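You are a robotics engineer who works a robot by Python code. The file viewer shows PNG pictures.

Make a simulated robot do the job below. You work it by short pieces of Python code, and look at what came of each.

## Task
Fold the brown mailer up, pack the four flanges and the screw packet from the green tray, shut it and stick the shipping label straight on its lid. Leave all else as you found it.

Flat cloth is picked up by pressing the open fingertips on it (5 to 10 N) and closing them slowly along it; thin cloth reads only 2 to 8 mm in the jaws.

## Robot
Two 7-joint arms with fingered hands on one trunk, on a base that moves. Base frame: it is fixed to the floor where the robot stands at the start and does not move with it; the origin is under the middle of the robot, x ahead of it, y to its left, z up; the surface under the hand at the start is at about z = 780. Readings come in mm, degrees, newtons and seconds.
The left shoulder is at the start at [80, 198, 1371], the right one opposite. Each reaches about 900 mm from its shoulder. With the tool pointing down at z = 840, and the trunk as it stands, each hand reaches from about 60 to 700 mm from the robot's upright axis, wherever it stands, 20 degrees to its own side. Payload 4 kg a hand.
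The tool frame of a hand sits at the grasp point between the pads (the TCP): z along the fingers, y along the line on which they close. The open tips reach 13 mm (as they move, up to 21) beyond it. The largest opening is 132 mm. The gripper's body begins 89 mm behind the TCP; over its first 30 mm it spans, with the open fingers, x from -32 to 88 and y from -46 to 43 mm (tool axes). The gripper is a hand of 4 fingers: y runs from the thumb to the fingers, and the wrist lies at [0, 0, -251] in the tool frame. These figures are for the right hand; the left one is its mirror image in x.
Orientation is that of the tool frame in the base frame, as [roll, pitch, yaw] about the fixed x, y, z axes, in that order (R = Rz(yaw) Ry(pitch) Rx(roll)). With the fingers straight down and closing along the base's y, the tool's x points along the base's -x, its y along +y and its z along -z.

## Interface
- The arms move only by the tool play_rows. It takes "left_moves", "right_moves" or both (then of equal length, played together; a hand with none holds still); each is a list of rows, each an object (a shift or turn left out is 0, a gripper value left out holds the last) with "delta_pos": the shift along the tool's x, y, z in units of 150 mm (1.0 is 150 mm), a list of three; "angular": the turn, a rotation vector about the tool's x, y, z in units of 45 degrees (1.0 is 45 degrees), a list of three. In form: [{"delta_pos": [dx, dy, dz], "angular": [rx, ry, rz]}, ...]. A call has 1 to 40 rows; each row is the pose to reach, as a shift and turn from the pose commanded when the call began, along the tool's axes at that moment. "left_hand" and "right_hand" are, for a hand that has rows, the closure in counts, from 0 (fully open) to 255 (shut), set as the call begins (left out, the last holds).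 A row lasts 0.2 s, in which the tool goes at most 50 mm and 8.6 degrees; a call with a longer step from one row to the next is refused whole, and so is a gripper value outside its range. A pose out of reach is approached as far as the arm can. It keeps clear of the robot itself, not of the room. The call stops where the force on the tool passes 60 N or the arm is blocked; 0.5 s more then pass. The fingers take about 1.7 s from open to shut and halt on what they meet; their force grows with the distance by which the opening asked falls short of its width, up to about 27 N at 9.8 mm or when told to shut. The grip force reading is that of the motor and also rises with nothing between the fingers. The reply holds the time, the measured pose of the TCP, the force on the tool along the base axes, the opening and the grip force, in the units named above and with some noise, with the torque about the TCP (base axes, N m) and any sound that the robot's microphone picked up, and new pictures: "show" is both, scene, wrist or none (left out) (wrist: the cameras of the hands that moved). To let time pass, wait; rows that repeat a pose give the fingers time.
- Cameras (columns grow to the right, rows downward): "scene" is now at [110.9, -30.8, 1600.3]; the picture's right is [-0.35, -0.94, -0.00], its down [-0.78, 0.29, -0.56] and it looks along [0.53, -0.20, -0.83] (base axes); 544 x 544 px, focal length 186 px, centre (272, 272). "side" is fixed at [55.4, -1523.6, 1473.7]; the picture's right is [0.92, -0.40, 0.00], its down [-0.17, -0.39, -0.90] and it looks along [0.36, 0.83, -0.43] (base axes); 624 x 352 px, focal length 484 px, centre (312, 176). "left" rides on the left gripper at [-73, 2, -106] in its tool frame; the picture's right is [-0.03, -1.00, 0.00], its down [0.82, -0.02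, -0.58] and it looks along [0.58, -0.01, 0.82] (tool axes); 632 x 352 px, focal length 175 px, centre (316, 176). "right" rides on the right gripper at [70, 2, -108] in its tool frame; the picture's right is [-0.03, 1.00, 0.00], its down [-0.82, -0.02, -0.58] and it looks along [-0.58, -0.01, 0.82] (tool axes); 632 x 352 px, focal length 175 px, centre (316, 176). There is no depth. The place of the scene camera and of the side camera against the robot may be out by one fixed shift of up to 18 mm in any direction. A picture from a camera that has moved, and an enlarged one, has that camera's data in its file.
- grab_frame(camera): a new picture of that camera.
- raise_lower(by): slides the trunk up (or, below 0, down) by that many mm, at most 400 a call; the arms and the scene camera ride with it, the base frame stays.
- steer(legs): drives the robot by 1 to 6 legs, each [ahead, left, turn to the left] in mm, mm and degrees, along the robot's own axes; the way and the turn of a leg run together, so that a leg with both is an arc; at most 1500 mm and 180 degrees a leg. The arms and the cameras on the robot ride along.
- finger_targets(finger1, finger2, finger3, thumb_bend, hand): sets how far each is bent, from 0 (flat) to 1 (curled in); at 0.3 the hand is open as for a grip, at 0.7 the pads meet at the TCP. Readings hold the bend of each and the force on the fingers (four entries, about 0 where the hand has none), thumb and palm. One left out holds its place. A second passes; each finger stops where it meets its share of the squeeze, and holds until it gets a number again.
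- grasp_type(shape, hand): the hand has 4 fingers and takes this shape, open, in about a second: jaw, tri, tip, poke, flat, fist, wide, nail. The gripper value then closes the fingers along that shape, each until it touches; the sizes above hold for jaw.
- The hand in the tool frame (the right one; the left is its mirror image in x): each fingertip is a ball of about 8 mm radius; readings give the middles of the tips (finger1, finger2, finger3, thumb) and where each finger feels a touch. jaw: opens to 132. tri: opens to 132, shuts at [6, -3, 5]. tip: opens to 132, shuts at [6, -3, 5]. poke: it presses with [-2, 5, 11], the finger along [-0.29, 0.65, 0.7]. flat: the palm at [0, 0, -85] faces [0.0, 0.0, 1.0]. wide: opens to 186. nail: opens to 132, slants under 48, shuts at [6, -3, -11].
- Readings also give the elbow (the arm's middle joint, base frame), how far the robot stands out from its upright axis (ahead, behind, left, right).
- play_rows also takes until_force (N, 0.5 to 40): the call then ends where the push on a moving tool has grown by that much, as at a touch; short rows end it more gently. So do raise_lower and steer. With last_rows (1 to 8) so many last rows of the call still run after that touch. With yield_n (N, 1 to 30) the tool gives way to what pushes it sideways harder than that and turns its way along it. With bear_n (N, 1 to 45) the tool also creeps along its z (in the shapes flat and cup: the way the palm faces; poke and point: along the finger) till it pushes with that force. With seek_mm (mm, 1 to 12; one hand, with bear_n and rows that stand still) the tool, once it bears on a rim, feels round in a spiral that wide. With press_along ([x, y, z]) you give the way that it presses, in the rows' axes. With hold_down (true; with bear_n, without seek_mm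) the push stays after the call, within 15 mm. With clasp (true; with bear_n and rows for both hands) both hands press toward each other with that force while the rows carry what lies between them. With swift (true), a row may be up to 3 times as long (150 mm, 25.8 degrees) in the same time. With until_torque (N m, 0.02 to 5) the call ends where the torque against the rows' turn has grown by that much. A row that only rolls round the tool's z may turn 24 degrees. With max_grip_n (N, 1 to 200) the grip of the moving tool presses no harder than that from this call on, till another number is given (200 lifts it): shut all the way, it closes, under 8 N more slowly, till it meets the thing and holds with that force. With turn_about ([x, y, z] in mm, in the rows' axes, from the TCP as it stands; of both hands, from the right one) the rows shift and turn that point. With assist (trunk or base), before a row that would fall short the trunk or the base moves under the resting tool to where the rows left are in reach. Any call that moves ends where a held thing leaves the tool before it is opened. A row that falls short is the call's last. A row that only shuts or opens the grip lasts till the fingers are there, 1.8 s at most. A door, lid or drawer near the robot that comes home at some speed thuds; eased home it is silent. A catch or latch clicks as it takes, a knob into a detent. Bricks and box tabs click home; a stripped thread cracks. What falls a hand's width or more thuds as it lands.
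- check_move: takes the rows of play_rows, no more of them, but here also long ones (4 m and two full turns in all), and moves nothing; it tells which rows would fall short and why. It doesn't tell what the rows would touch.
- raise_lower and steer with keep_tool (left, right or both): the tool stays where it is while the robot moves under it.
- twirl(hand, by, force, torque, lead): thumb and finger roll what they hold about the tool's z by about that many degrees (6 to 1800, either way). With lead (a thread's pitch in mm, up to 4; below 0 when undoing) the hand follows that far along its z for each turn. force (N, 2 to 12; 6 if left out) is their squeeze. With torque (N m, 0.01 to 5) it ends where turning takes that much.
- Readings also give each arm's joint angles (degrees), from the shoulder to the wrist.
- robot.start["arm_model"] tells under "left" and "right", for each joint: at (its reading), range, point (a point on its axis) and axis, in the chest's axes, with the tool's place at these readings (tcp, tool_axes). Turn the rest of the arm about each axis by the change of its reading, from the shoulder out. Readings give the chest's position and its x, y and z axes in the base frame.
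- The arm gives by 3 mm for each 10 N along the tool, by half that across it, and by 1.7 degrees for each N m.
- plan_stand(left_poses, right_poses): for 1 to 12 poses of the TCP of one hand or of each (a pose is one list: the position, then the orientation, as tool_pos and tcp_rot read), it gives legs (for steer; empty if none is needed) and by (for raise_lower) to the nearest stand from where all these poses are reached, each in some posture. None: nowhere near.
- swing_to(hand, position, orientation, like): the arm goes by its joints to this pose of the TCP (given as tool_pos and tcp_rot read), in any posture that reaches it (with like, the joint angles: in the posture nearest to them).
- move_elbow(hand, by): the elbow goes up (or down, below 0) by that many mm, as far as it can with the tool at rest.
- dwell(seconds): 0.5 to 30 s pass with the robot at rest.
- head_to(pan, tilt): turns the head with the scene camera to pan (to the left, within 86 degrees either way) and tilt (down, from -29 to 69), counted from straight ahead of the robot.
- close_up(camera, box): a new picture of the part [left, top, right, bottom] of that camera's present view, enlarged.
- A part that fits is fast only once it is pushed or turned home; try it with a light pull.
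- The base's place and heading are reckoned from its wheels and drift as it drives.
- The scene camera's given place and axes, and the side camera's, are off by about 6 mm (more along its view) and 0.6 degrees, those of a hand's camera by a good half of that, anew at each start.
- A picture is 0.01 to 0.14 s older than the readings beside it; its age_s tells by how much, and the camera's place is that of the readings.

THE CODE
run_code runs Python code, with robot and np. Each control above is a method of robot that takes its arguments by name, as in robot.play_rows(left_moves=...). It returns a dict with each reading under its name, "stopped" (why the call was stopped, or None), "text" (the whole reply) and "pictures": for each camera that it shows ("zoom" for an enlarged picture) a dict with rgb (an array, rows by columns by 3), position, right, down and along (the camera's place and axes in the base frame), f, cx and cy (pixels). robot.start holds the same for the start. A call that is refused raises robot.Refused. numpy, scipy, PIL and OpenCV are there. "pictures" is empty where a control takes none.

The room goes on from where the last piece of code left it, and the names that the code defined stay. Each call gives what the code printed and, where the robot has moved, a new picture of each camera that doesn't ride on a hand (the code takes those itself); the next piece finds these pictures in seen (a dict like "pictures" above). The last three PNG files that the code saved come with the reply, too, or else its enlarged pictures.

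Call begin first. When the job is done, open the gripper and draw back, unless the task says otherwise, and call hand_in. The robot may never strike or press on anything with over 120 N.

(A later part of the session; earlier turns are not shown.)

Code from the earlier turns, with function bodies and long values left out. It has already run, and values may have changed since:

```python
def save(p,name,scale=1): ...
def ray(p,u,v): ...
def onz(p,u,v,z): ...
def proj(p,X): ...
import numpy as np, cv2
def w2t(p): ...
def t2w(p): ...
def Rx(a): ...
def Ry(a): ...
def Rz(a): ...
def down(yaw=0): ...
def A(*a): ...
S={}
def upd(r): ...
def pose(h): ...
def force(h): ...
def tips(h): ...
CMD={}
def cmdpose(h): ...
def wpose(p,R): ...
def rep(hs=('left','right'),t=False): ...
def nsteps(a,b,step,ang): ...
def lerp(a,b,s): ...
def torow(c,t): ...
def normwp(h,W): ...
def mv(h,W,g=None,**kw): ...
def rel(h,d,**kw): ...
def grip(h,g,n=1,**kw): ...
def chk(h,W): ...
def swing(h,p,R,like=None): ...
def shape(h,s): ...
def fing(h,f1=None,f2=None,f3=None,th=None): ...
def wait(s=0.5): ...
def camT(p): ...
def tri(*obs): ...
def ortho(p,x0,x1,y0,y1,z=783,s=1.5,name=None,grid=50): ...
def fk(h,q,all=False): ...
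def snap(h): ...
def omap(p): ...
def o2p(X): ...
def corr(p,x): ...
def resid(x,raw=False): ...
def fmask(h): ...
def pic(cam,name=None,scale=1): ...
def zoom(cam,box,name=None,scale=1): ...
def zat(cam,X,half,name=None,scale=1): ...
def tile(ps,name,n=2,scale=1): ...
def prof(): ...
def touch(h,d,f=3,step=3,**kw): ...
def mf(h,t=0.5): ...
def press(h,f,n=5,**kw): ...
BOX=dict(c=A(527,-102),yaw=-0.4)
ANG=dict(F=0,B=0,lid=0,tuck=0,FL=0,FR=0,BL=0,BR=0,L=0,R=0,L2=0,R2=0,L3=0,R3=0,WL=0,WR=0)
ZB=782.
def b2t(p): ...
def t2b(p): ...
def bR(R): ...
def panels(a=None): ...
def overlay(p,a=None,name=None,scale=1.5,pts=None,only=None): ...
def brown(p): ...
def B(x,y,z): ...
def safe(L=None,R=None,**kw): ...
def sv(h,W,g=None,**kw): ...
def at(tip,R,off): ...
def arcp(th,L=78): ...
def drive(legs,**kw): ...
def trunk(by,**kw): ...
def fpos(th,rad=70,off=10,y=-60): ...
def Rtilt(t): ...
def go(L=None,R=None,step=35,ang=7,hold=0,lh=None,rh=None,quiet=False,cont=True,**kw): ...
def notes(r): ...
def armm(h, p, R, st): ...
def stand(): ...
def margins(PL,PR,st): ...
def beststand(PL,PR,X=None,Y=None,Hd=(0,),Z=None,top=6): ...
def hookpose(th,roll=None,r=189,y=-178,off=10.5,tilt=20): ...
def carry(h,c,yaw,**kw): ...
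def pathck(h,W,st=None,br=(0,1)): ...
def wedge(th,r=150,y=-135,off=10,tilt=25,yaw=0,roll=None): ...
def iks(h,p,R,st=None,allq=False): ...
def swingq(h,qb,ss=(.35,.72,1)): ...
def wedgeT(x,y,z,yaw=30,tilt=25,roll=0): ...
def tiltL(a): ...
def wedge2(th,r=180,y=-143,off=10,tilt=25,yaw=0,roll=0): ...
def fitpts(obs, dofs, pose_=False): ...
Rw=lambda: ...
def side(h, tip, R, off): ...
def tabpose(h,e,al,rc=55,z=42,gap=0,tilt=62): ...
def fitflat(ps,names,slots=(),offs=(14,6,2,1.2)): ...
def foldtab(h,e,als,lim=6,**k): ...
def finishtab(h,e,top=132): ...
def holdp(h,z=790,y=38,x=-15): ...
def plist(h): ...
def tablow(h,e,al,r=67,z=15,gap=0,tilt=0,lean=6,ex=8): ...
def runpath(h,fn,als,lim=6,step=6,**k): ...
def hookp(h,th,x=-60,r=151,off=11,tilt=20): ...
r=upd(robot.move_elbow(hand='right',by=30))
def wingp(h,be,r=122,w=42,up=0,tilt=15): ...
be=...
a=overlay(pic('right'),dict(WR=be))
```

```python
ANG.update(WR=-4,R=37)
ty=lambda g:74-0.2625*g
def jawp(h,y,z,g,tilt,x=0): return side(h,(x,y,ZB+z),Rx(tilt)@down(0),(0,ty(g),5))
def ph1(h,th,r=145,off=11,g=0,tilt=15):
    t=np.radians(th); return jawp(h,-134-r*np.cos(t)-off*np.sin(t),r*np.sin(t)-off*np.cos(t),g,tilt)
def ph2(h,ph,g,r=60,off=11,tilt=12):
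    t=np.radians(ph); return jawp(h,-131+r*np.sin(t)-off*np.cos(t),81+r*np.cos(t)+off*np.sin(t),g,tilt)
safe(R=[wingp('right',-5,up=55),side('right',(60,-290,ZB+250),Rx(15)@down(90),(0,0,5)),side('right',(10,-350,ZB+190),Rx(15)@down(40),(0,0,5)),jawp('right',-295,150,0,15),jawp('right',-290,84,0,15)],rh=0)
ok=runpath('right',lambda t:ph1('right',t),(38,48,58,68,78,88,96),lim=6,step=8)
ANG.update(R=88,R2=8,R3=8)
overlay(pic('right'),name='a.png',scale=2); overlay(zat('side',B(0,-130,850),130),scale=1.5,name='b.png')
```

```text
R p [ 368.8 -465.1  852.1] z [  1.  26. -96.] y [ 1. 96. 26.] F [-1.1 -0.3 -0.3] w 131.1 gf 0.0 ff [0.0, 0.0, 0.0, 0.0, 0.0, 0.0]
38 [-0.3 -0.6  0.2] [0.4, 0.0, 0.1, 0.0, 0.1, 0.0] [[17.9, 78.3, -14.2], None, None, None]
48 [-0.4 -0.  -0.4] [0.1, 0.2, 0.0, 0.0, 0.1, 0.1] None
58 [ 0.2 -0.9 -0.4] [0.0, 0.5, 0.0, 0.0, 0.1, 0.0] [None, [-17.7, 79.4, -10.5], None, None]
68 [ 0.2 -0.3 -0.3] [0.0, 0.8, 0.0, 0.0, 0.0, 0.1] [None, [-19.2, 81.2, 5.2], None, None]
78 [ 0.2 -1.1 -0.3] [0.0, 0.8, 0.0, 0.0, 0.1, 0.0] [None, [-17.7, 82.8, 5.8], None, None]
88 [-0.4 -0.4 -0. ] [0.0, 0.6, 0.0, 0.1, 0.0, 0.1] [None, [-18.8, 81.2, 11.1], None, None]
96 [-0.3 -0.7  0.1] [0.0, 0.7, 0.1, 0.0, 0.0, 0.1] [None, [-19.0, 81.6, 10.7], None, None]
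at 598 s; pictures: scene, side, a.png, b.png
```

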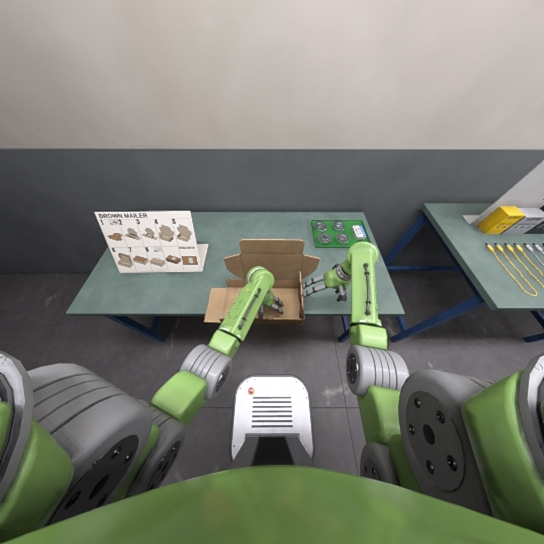

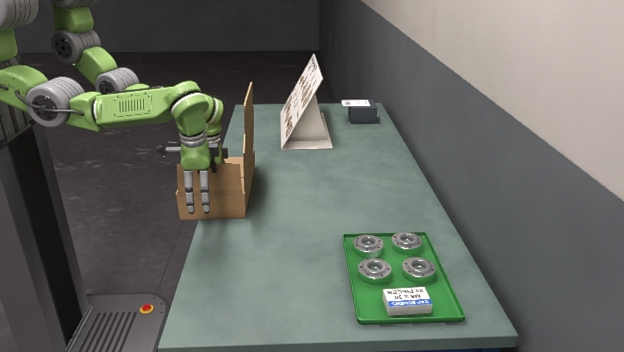

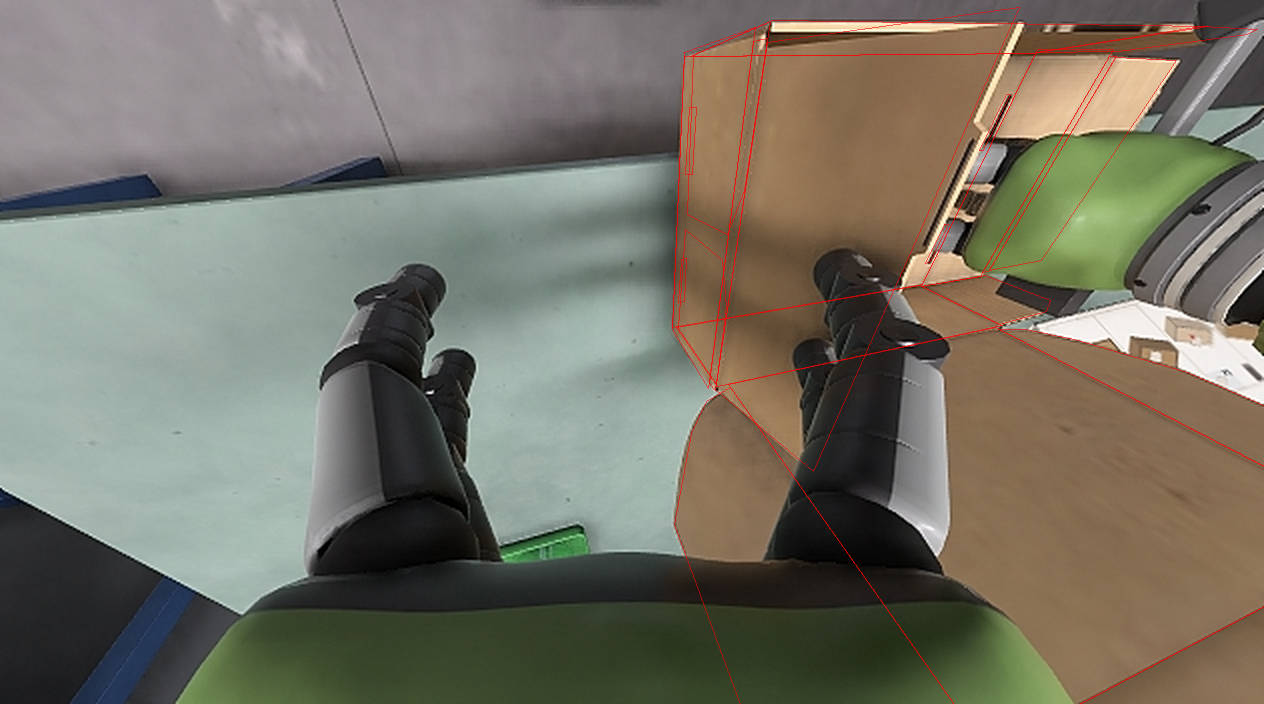

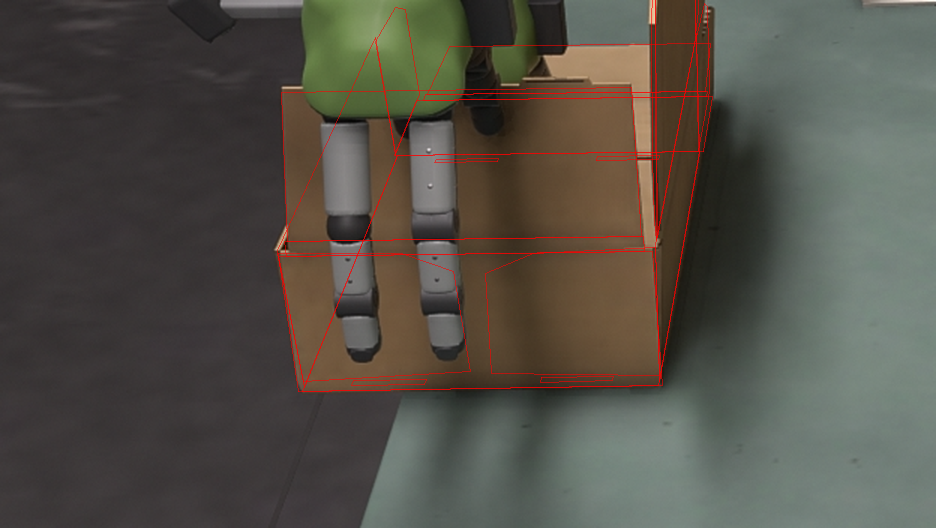

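```python
def sidepath(h,L,lim=8,step=6):
    for W,g,lab in L:
        r=sv(h,W,g=g,step=step,ang=4,quiet=True); f=mf(h); print(lab,g,f,S[h+'_grip_width'],S[h+'_finger forces'],r.get(h+'_touch'))
        if np.linalg.norm(f)>lim: print('ABORT'); return False
    return True
h='right'
ok=sidepath(h,[(ph2(h,ph,g,r=r_,tilt=t_),g,ph) for ph,g,r_,t_ in [(20,30,62,15),(26,60,61,15),(33,90,60,14),(42,115,60,13),(55,130,60,12),(70,130,60,12),(85,130,60,12)]])
ANG.update(R=90,R2=45,R3=42)
overlay(pic('right'),name='a.png',scale=2); overlay(zat('scene',B(0,-120,850),110),scale=1.5,name='b.png')
```

```text
20 30 [-0.4 -1.8 -0.2] 118.0 [1.3, 0.0, 0.0, 0.0, 0.1, 0.1] [[18.0, 61.9, -8.3], None, None, None]
26 60 [-0.4 -2.3 -0.4] 100.3 [0.9, 1.0, 0.0, 0.1, 0.0, 0.1] [[18.1, 58.6, 10.1], [-18.0, 58.7, 11.2], None, None]
33 90 [ 0.  -2.9  0.6] 84.3 [1.4, 1.1, 0.1, 0.0, 0.1, 0.1] [[18.0, 50.5, 10.2], [-18.4, 51.8, 10.1], None, None]
42 115 [ 0.3 -2.6  0.9] 72.9 [1.1, 1.3, 0.0, 0.0, 0.1, 0.0] [[19.5, 43.3, 13.7], [-17.7, 43.5, 14.3], None, None]
55 130 [-0.1 -1.3  2. ] 67.4 [1.0, 0.8, 0.0, 0.0, 0.0, 0.0] [[18.2, 44.2, 13.5], [-18.4, 44.7, 15.1], None, None]
70 130 [ 0.6 -0.8  1.8] 64.2 [1.3, 0.8, 0.0, 0.0, 0.1, 0.1] [[17.5, 40.0, 15.0], [-19.2, 41.4, 14.2], None, None]
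85 130 [ 0.3 -1.3  1.9] 64.6 [0.0, 2.1, 0.0, 0.0, 0.1, 0.0] [None, [-19.0, 41.0, 14.3], None, None]
at 610 s; pictures: scene, side, a.png, b.png
```

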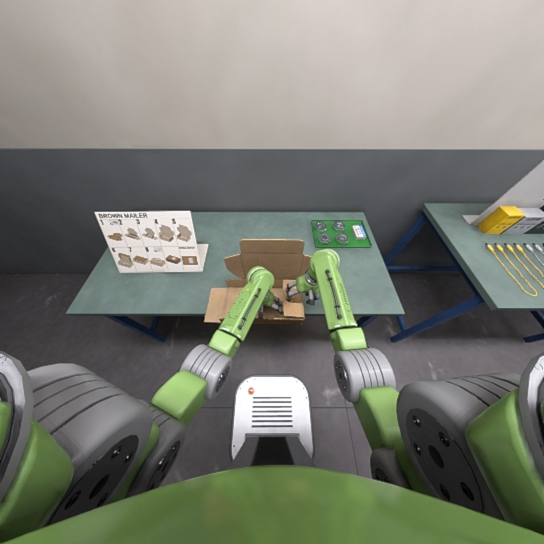

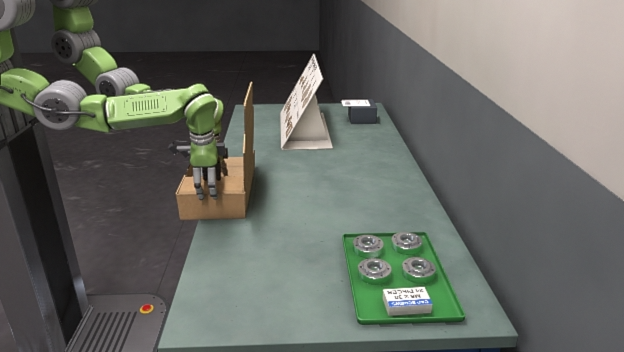

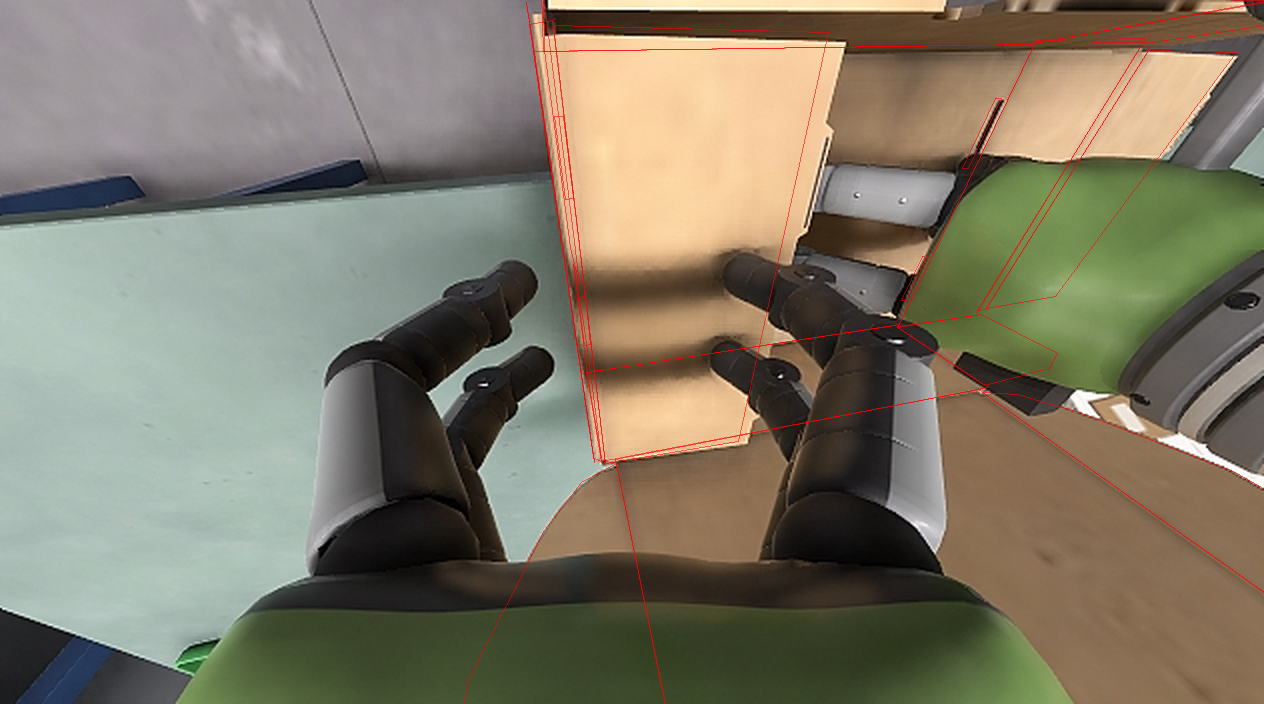

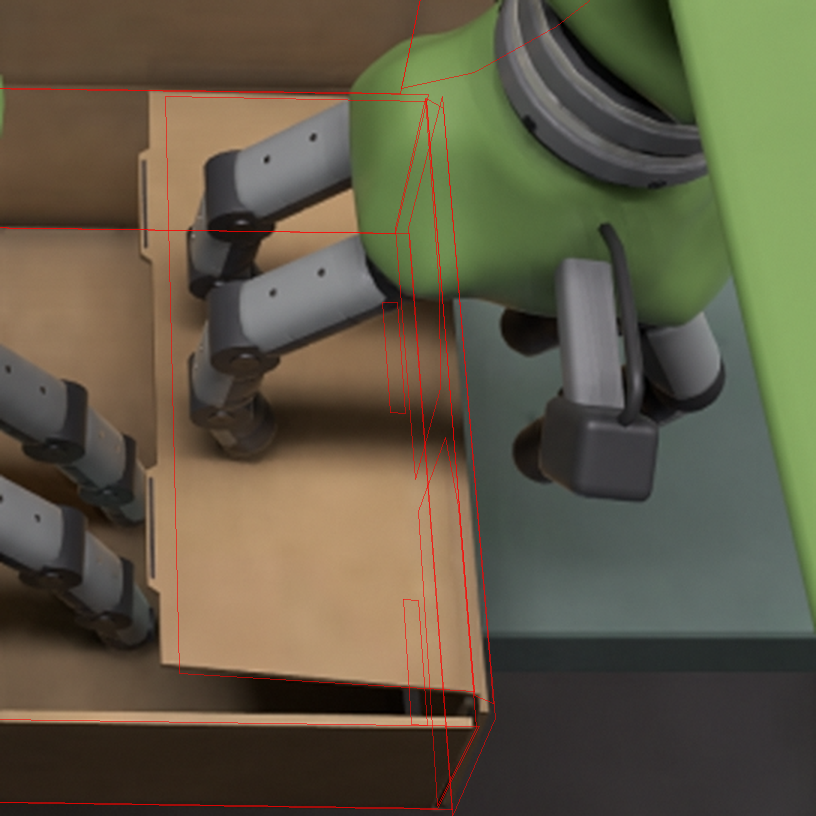

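```python
def ph3(h,ph,tilt,r=60,outer=-144):
    t=np.radians(ph); y=-131+r*np.sin(t)-11*np.cos(t); g=int(np.clip((74-(y-outer)/np.cos(np.radians(tilt))/2)/0.2625,0,255))
    return ph2(h,ph,g,r=r,tilt=tilt),g,ph
ok=sidepath(h,[ph3(h,ph,t_) for ph,t_ in [(97,12),(109,11),(121,9),(133,7),(145,4),(155,2)]],lim=10)
ANG.update(R=90,R2=85,R3=70)
overlay(pic('right'),name='a.png',scale=2); zat('scene',B(0,-120,830),110,'b.png',1.5); pic('left','c.png',2)
```

```text
97 138 [ 0.1 -0.   1.4] 61.9 [0.5, 1.3, 0.1, 0.1, 0.0, 0.0] [[18.2, 39.4, 13.6], None, None, None]
109 139 [-0.7  0.7  1.4] 60.6 [0.6, 0.8, 0.1, 0.0, 0.0, 0.1] [[18.2, 39.4, 13.9], [-18.9, 38.5, 14.3], None, None]
121 146 [0.3 0.1 1.6] 57.5 [0.7, 0.7, 0.0, 0.0, 0.0, 0.0] [None, [-17.7, 34.4, 10.4], None, None]
133 158 [-0.6 -0.3  2.8] 48.4 [0.9, 1.0, 0.2, 0.0, 0.0, 0.0] [[17.3, 25.5, 9.4], [-18.8, 24.8, 9.6], [-18.4, -21.7, 5.7], [18.2, -22.5, 5.0]]
145 174 [0.6 0.6 2.6] 42.5 [1.2, 0.9, 0.0, 0.0, 0.0, 0.0] [[17.9, 24.1, 7.9], [-18.3, 22.8, 9.5], None, None]
155 189 [-0.1  1.2  1.9] 34.0 [0.8, 1.2, 0.0, 0.0, 0.0, 0.0] [[18.0, 18.0, 7.2], [-18.0, 18.5, 7.9], None, None]
at 619 s; pictures: scene, side, a.png, b.png, c.png
```

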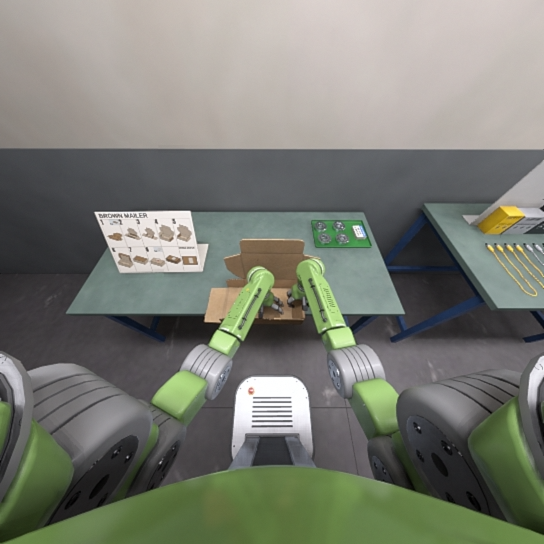

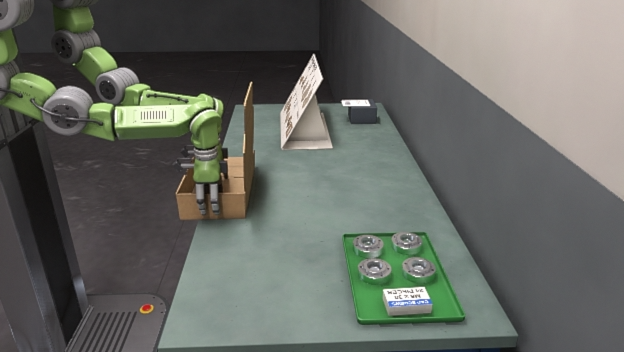

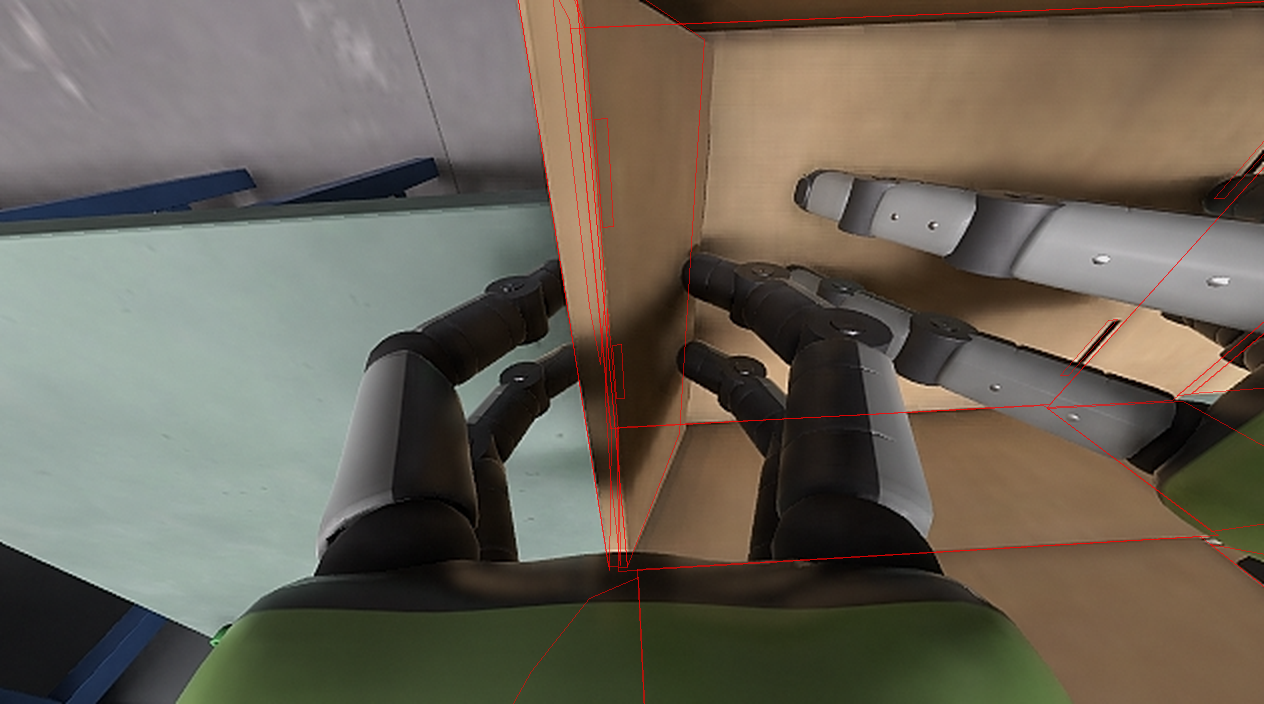

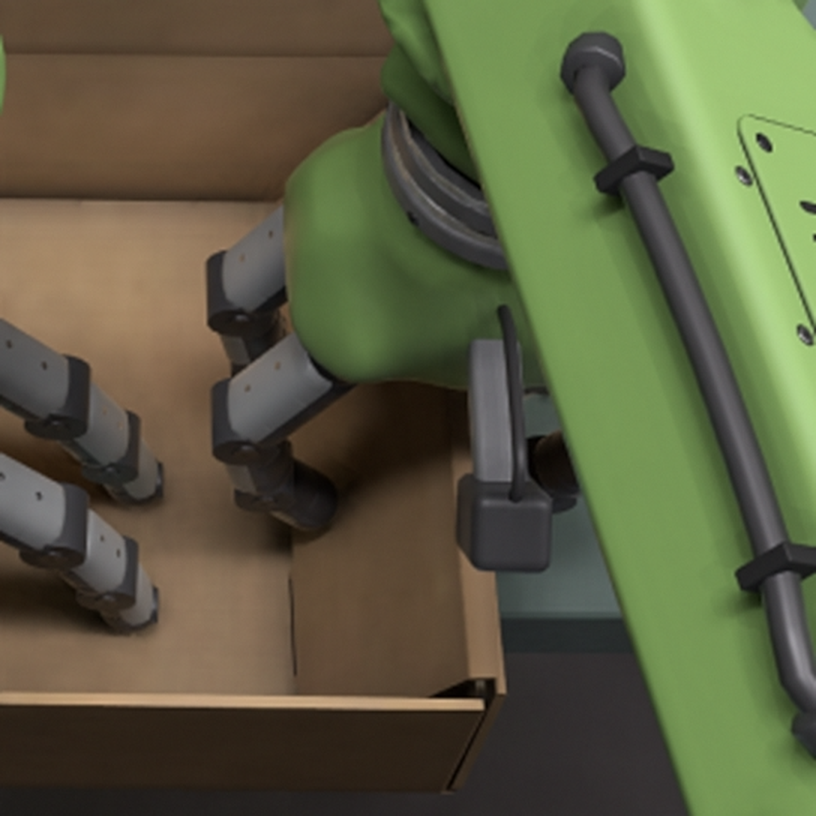

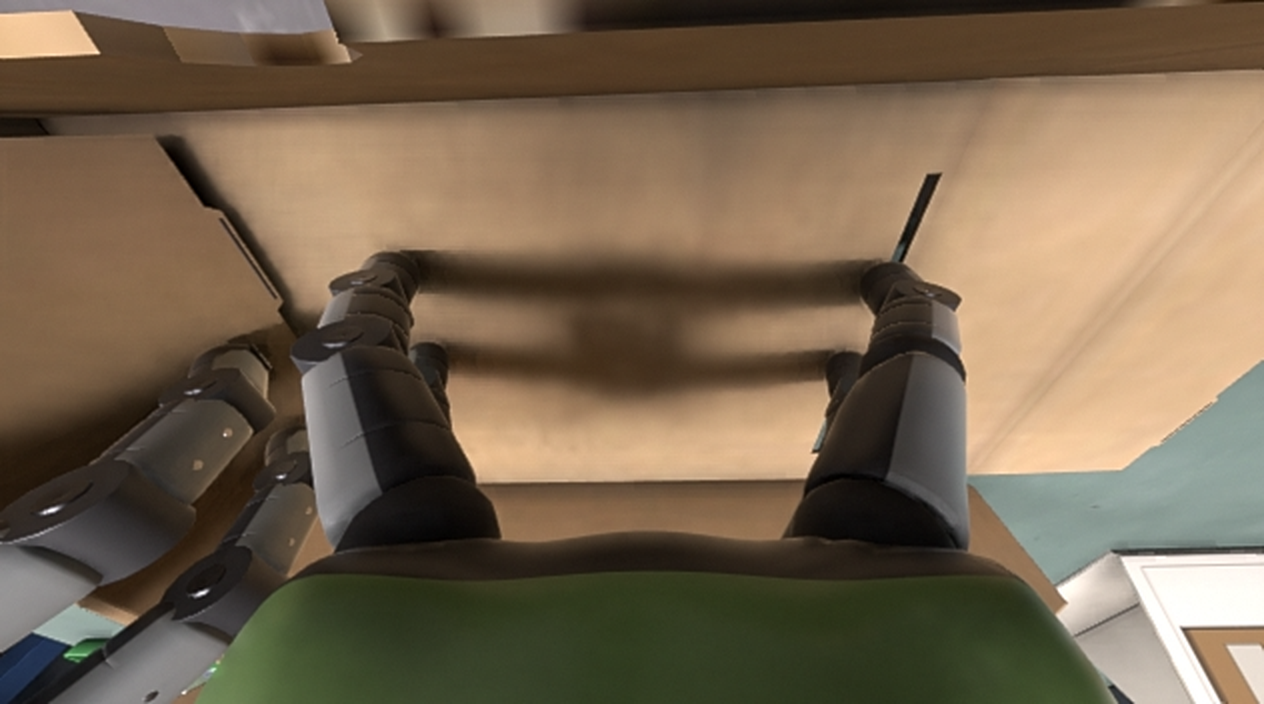

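```python
ok=sidepath(h,[ph3(h,ph,0) for ph in (163,170,176,181)],lim=14)
r=grip('right',255,4,max_grip_n=20); print(S['right_fingertips'])
pic('right','a.png',2); zat('scene',B(0,-120,830),110,'b.png',1.5); pic('left','c.png',2)
```

```text
163 203 [-0.6  1.7  1.3] 27.6 [1.0, 0.5, 0.1, 0.1, 0.0, 0.1] [[17.7, 14.1, 5.8], [-18.5, 14.3, 5.5], [-18.1, -10.8, 2.1], [18.8, -11.1, 2.9]]
170 216 [-1.1  8.2  3.1] 24.2 [11.4, 11.2, 7.7, 0.1, 6.8, 0.0] [[18.0, 15.9, 5.2], [-18.1, 15.6, 6.0], [-18.0, -9.2, 2.7], [17.5, -10.0, 3.6]]
176 228 [-0.5 11.7  4.9] 22.4 [13.1, 13.3, 8.0, 0.1, 5.8, 0.1] [[18.5, 15.1, 6.2], [-18.2, 14.9, 5.8], [-18.7, -8.2, 2.7], [18.2, -8.1, 3.5]]
181 238 [-2.  16.6  9. ] 21.3 [14.7, 14.0, 7.2, 0.0, 5.3, 0.0] [[19.6, 14.3, 4.8], [-17.8, 14.0, 5.7], [-18.2, -5.9, 2.8], [18.3, -5.4, 2.4]]
ABORT
  >> heard: click, click
R p [ 371.5 -236.   808.5] z [  -0.   -1. -100.] y [  2. 100.  -1.] F [-0.8  9.6  4.6] w 18.6 gf 19.6 ff [14.6, 14.3, 11.4, 0.1, 8.6, 0.0]
[[17.8, 12.0, 1.8], [-17.9, 12.2, 1.5], [-18.4, -8.4, 1.2], [17.5, -7.7, 1.0]]
at 626 s; pictures: scene, side, a.png, b.png, c.png
```

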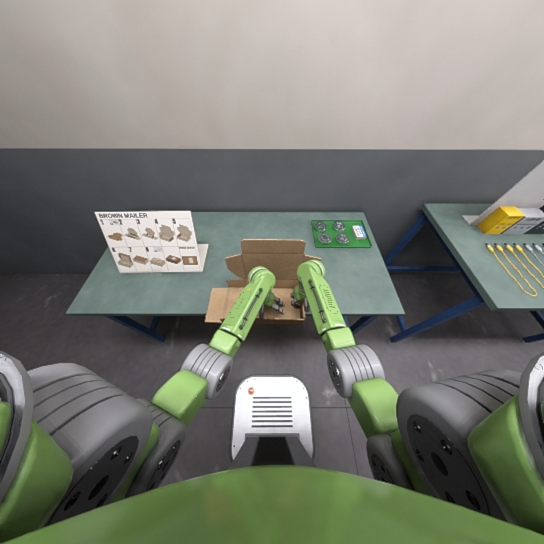

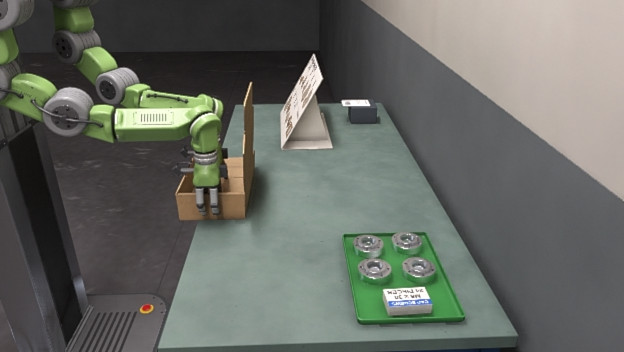

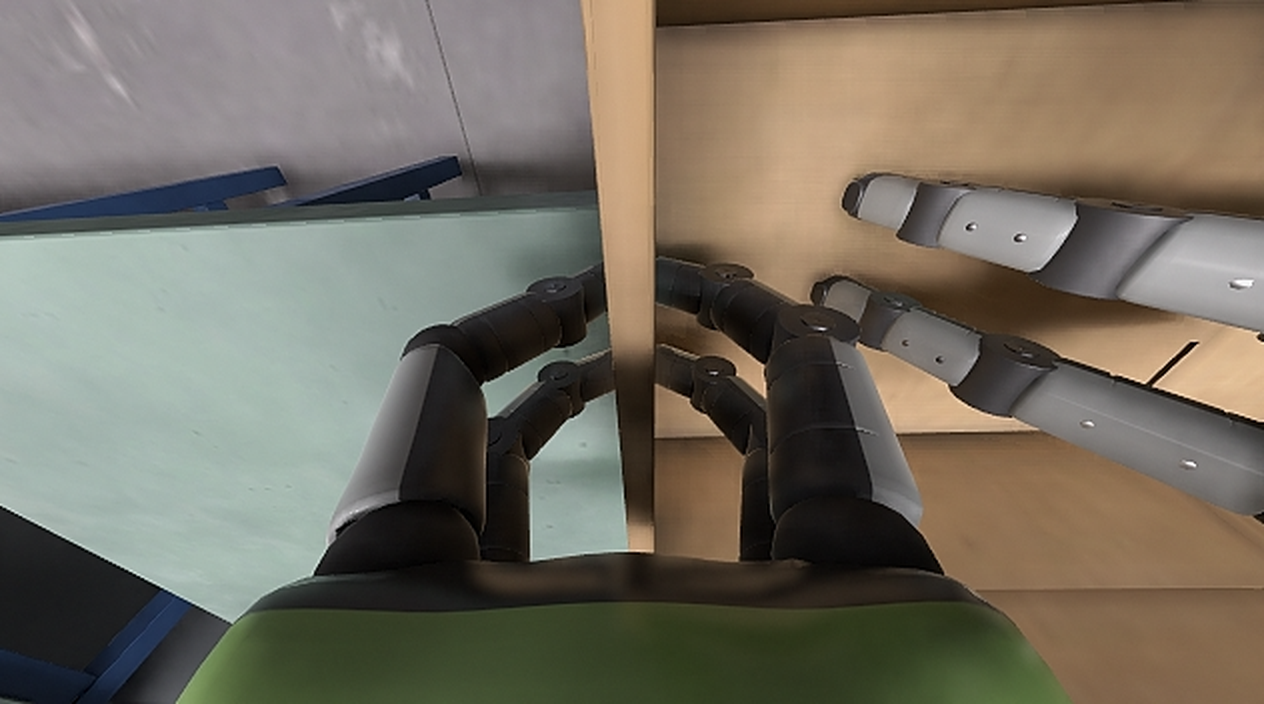

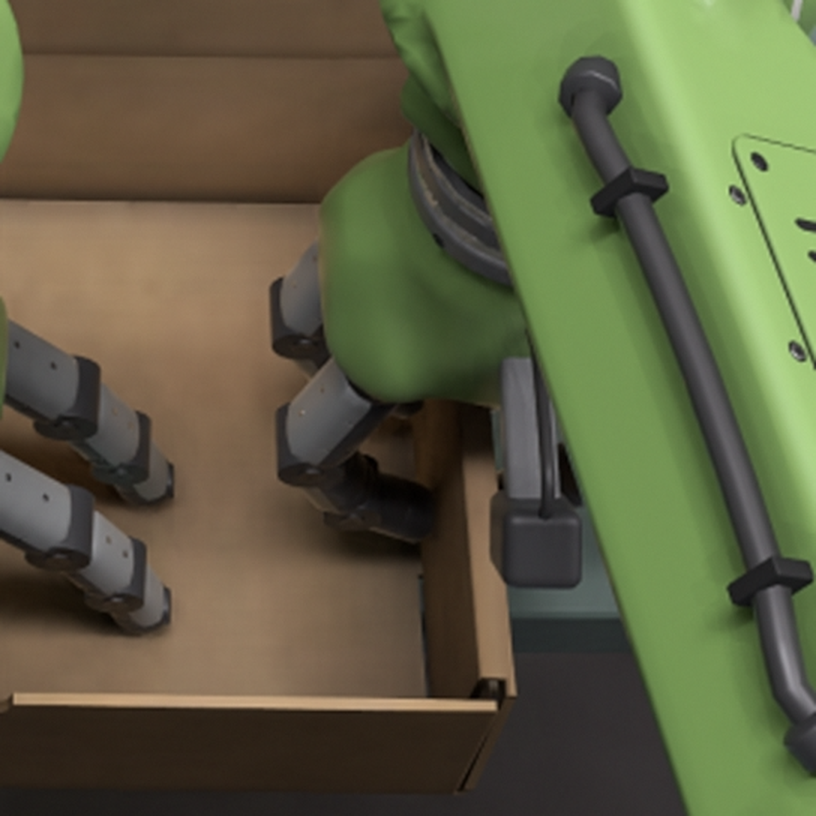

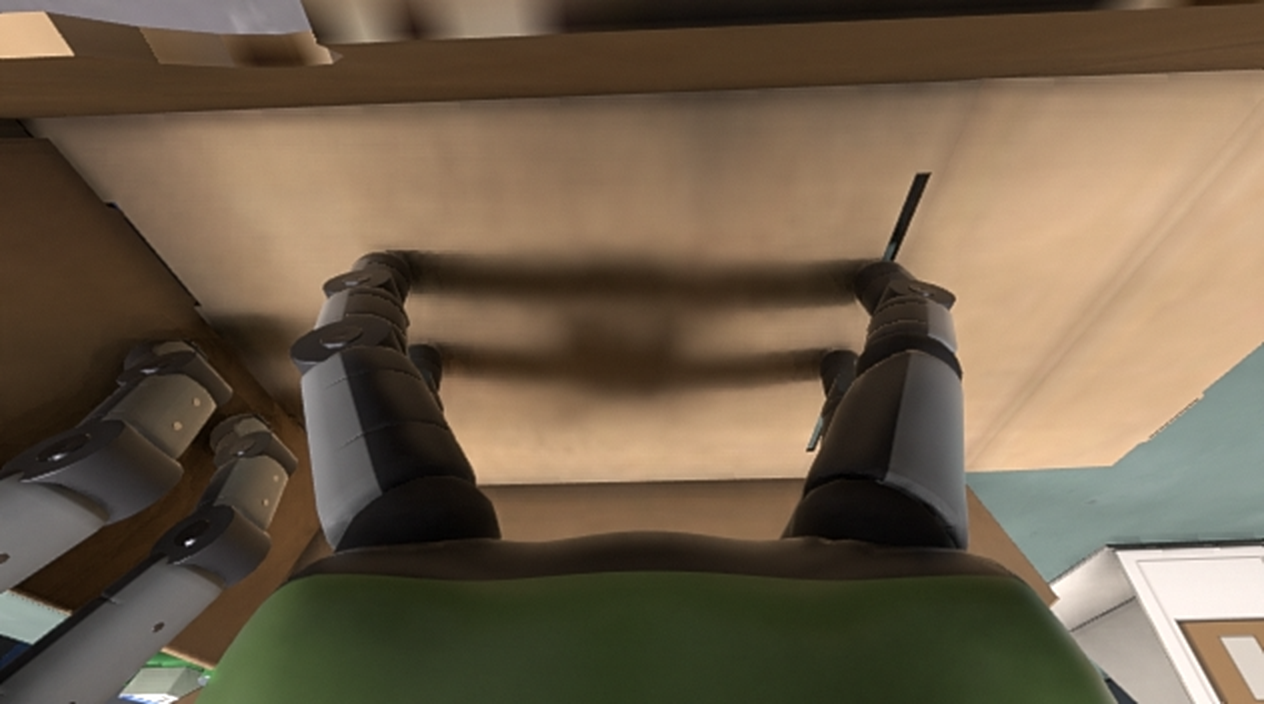

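```python
rel('right',(0,2,1),quiet=True)
grip('right',170,3,max_grip_n=200)
safe(R=[pose('right')[0]+A(0,0,100),pose('right')[0]+A(-20,-170,110)],step=20)
safe(L=[pose('left')[0]+A(0,0,30),pose('left')[0]+A(-10,0,120),B(-40,330,905)],step=25)
ANG.update(R=90,R2=90,R3=90,F=89,B=89)
p=zoom('scene',[200,215,345,345]); fitflat([p],['L3'],['slot11'],offs=(4,2,1.2)); overlay(p,name='a.png',scale=1.8)
zat('scene',B(0,-120,820),110,'b.png',1.5)
```

```text
R p [ 371.5 -235.9  808.7] z [  -0.   -1. -100.] y [  2. 100.  -1.] F [-0.5  0.6 -0.1] w 43.7 gf 0.1 ff [0.0, 0.0, 0.0, 0.1, 0.1, 0.0]
R p [ 350.9 -406.6  919.2] z [  -0.   -1. -100.] y [  1. 100.  -1.] F [ 0.2 -0.5  0.2] w 43.7 gf 0.0 ff [0.0, 0.0, 0.0, 0.1, 0.1, 0.1]
L p [337.3 226.7 902.8] z [   1.   -0. -100.] y [  -7. -100.    0.] F [-0.3 -0.3  0.2] w 150.2 gf 0.0 ff [0.0, 0.1, 0.1, 0.0, 0.1, 0.0]
BOX {'c': array([ 369.9, -101.2]), 'yaw': -1.66}
at 638 s; pictures: scene, side, a.png, b.png
```

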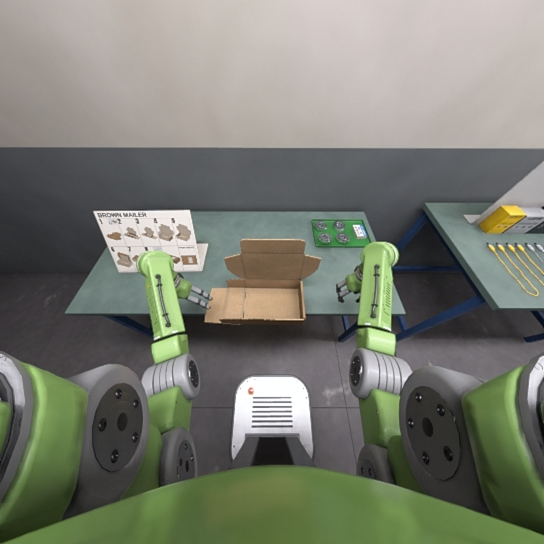

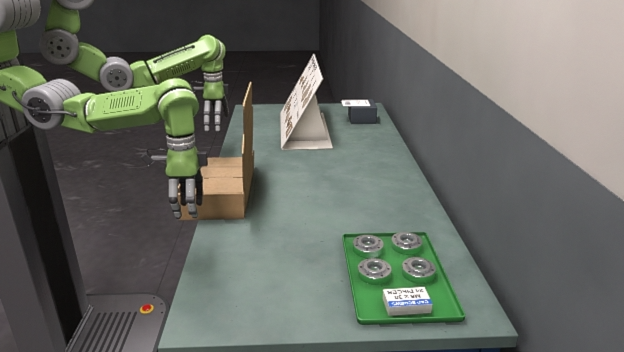

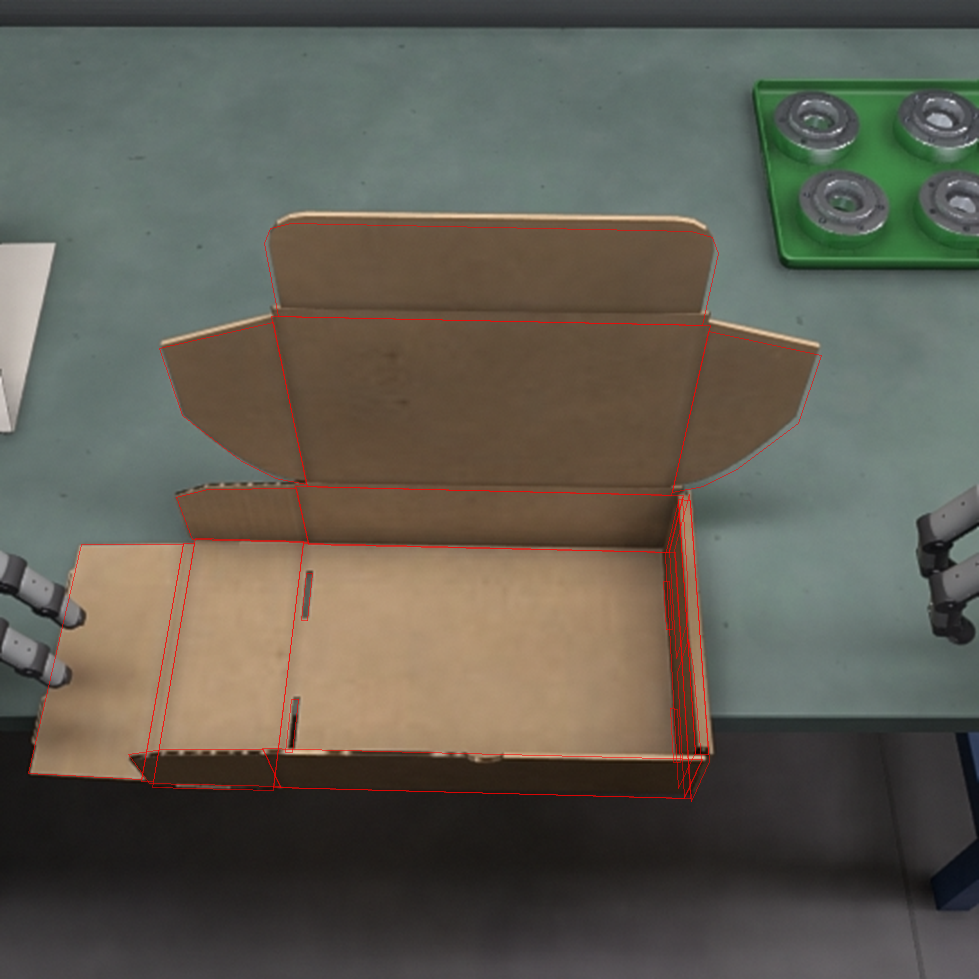

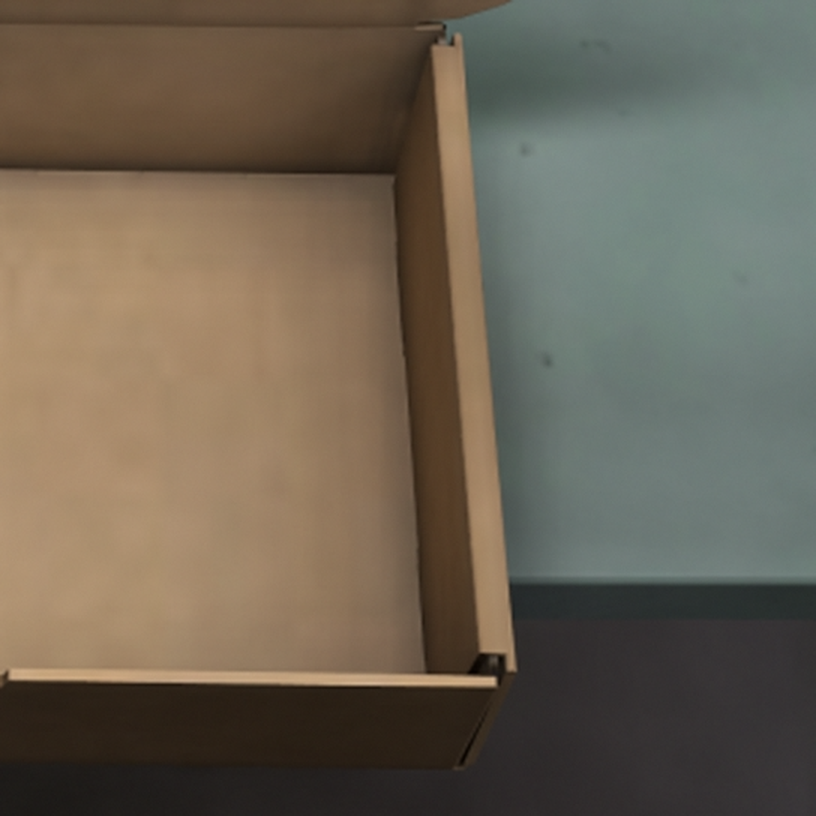

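```python
BOX['c']=A(371.3,-102);BOX['yaw']=-1.3; ANG.update(B=88.5,lid=-1)
fing('right',.24,.24,.24,.24); wait(.7); print(S['right_fingertips'])
shape('left','jaw')
safe(R=[side('right',(-20,-200,912),down(0),(0,0,0)),holdp('right',912,y=27),holdp('right',802,y=27)])
r=press('right',22,7,hold_down=True); print(r.get('right_touch'),S['right_fingertips'])
safe(L=[side('left',(60,-310,ZB+90),Rx(25)@down(0),(0,0,5)),side('left',(125,-265,ZB+40),Rx(35)@down(0),(0,0,5))],lh=245)
overlay(pic('right'),name='a.png',scale=2); overlay(pic('left'),name='b.png',scale=2)
```

```text
[[18.0, 79.8, 1.8], [-18.1, 79.9, 2.6], [-18.0, -80.4, 3.0], [17.5, -81.1, 1.1]]
R p [ 352.9 -130.2  801.6] z [  -0.   -1. -100.] y [  2. 100.  -1.] F [-0.5 -0.1 -0.6] w 146.4 gf 0.0 ff [0.1, 0.0, 0.1, 0.0, 0.0, 0.0]
R p [ 354.2 -129.9  791.5] z [   1.   -0. -100.] y [  1. 100.  -0.] F [-4.7 -1.4 21. ] w 147.4 gf 10.0 ff [4.7, 5.6, 5.8, 0.0, 4.2, 0.0]
[[17.8, 80.1, 7.1], [-18.1, 81.3, 8.1], [-18.8, -82.0, 8.7], [18.7, -81.3, 7.7]] [[17.6, 80.4, 1.9], [-18.3, 80.9, 2.8], [-18.2, -81.6, 2.1], [19.0, -81.6, 2.7]]
L p [502.2 163.4 825.4] z [ -1. -57. -82.] y [ -2. -82.  57.] F [0.  0.5 0.1] w 12.0 gf 0.1 ff [0.0, 0.0, 0.0, 0.1, 0.0, 0.0]
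at 649 s; pictures: scene, side, a.png, b.png
```

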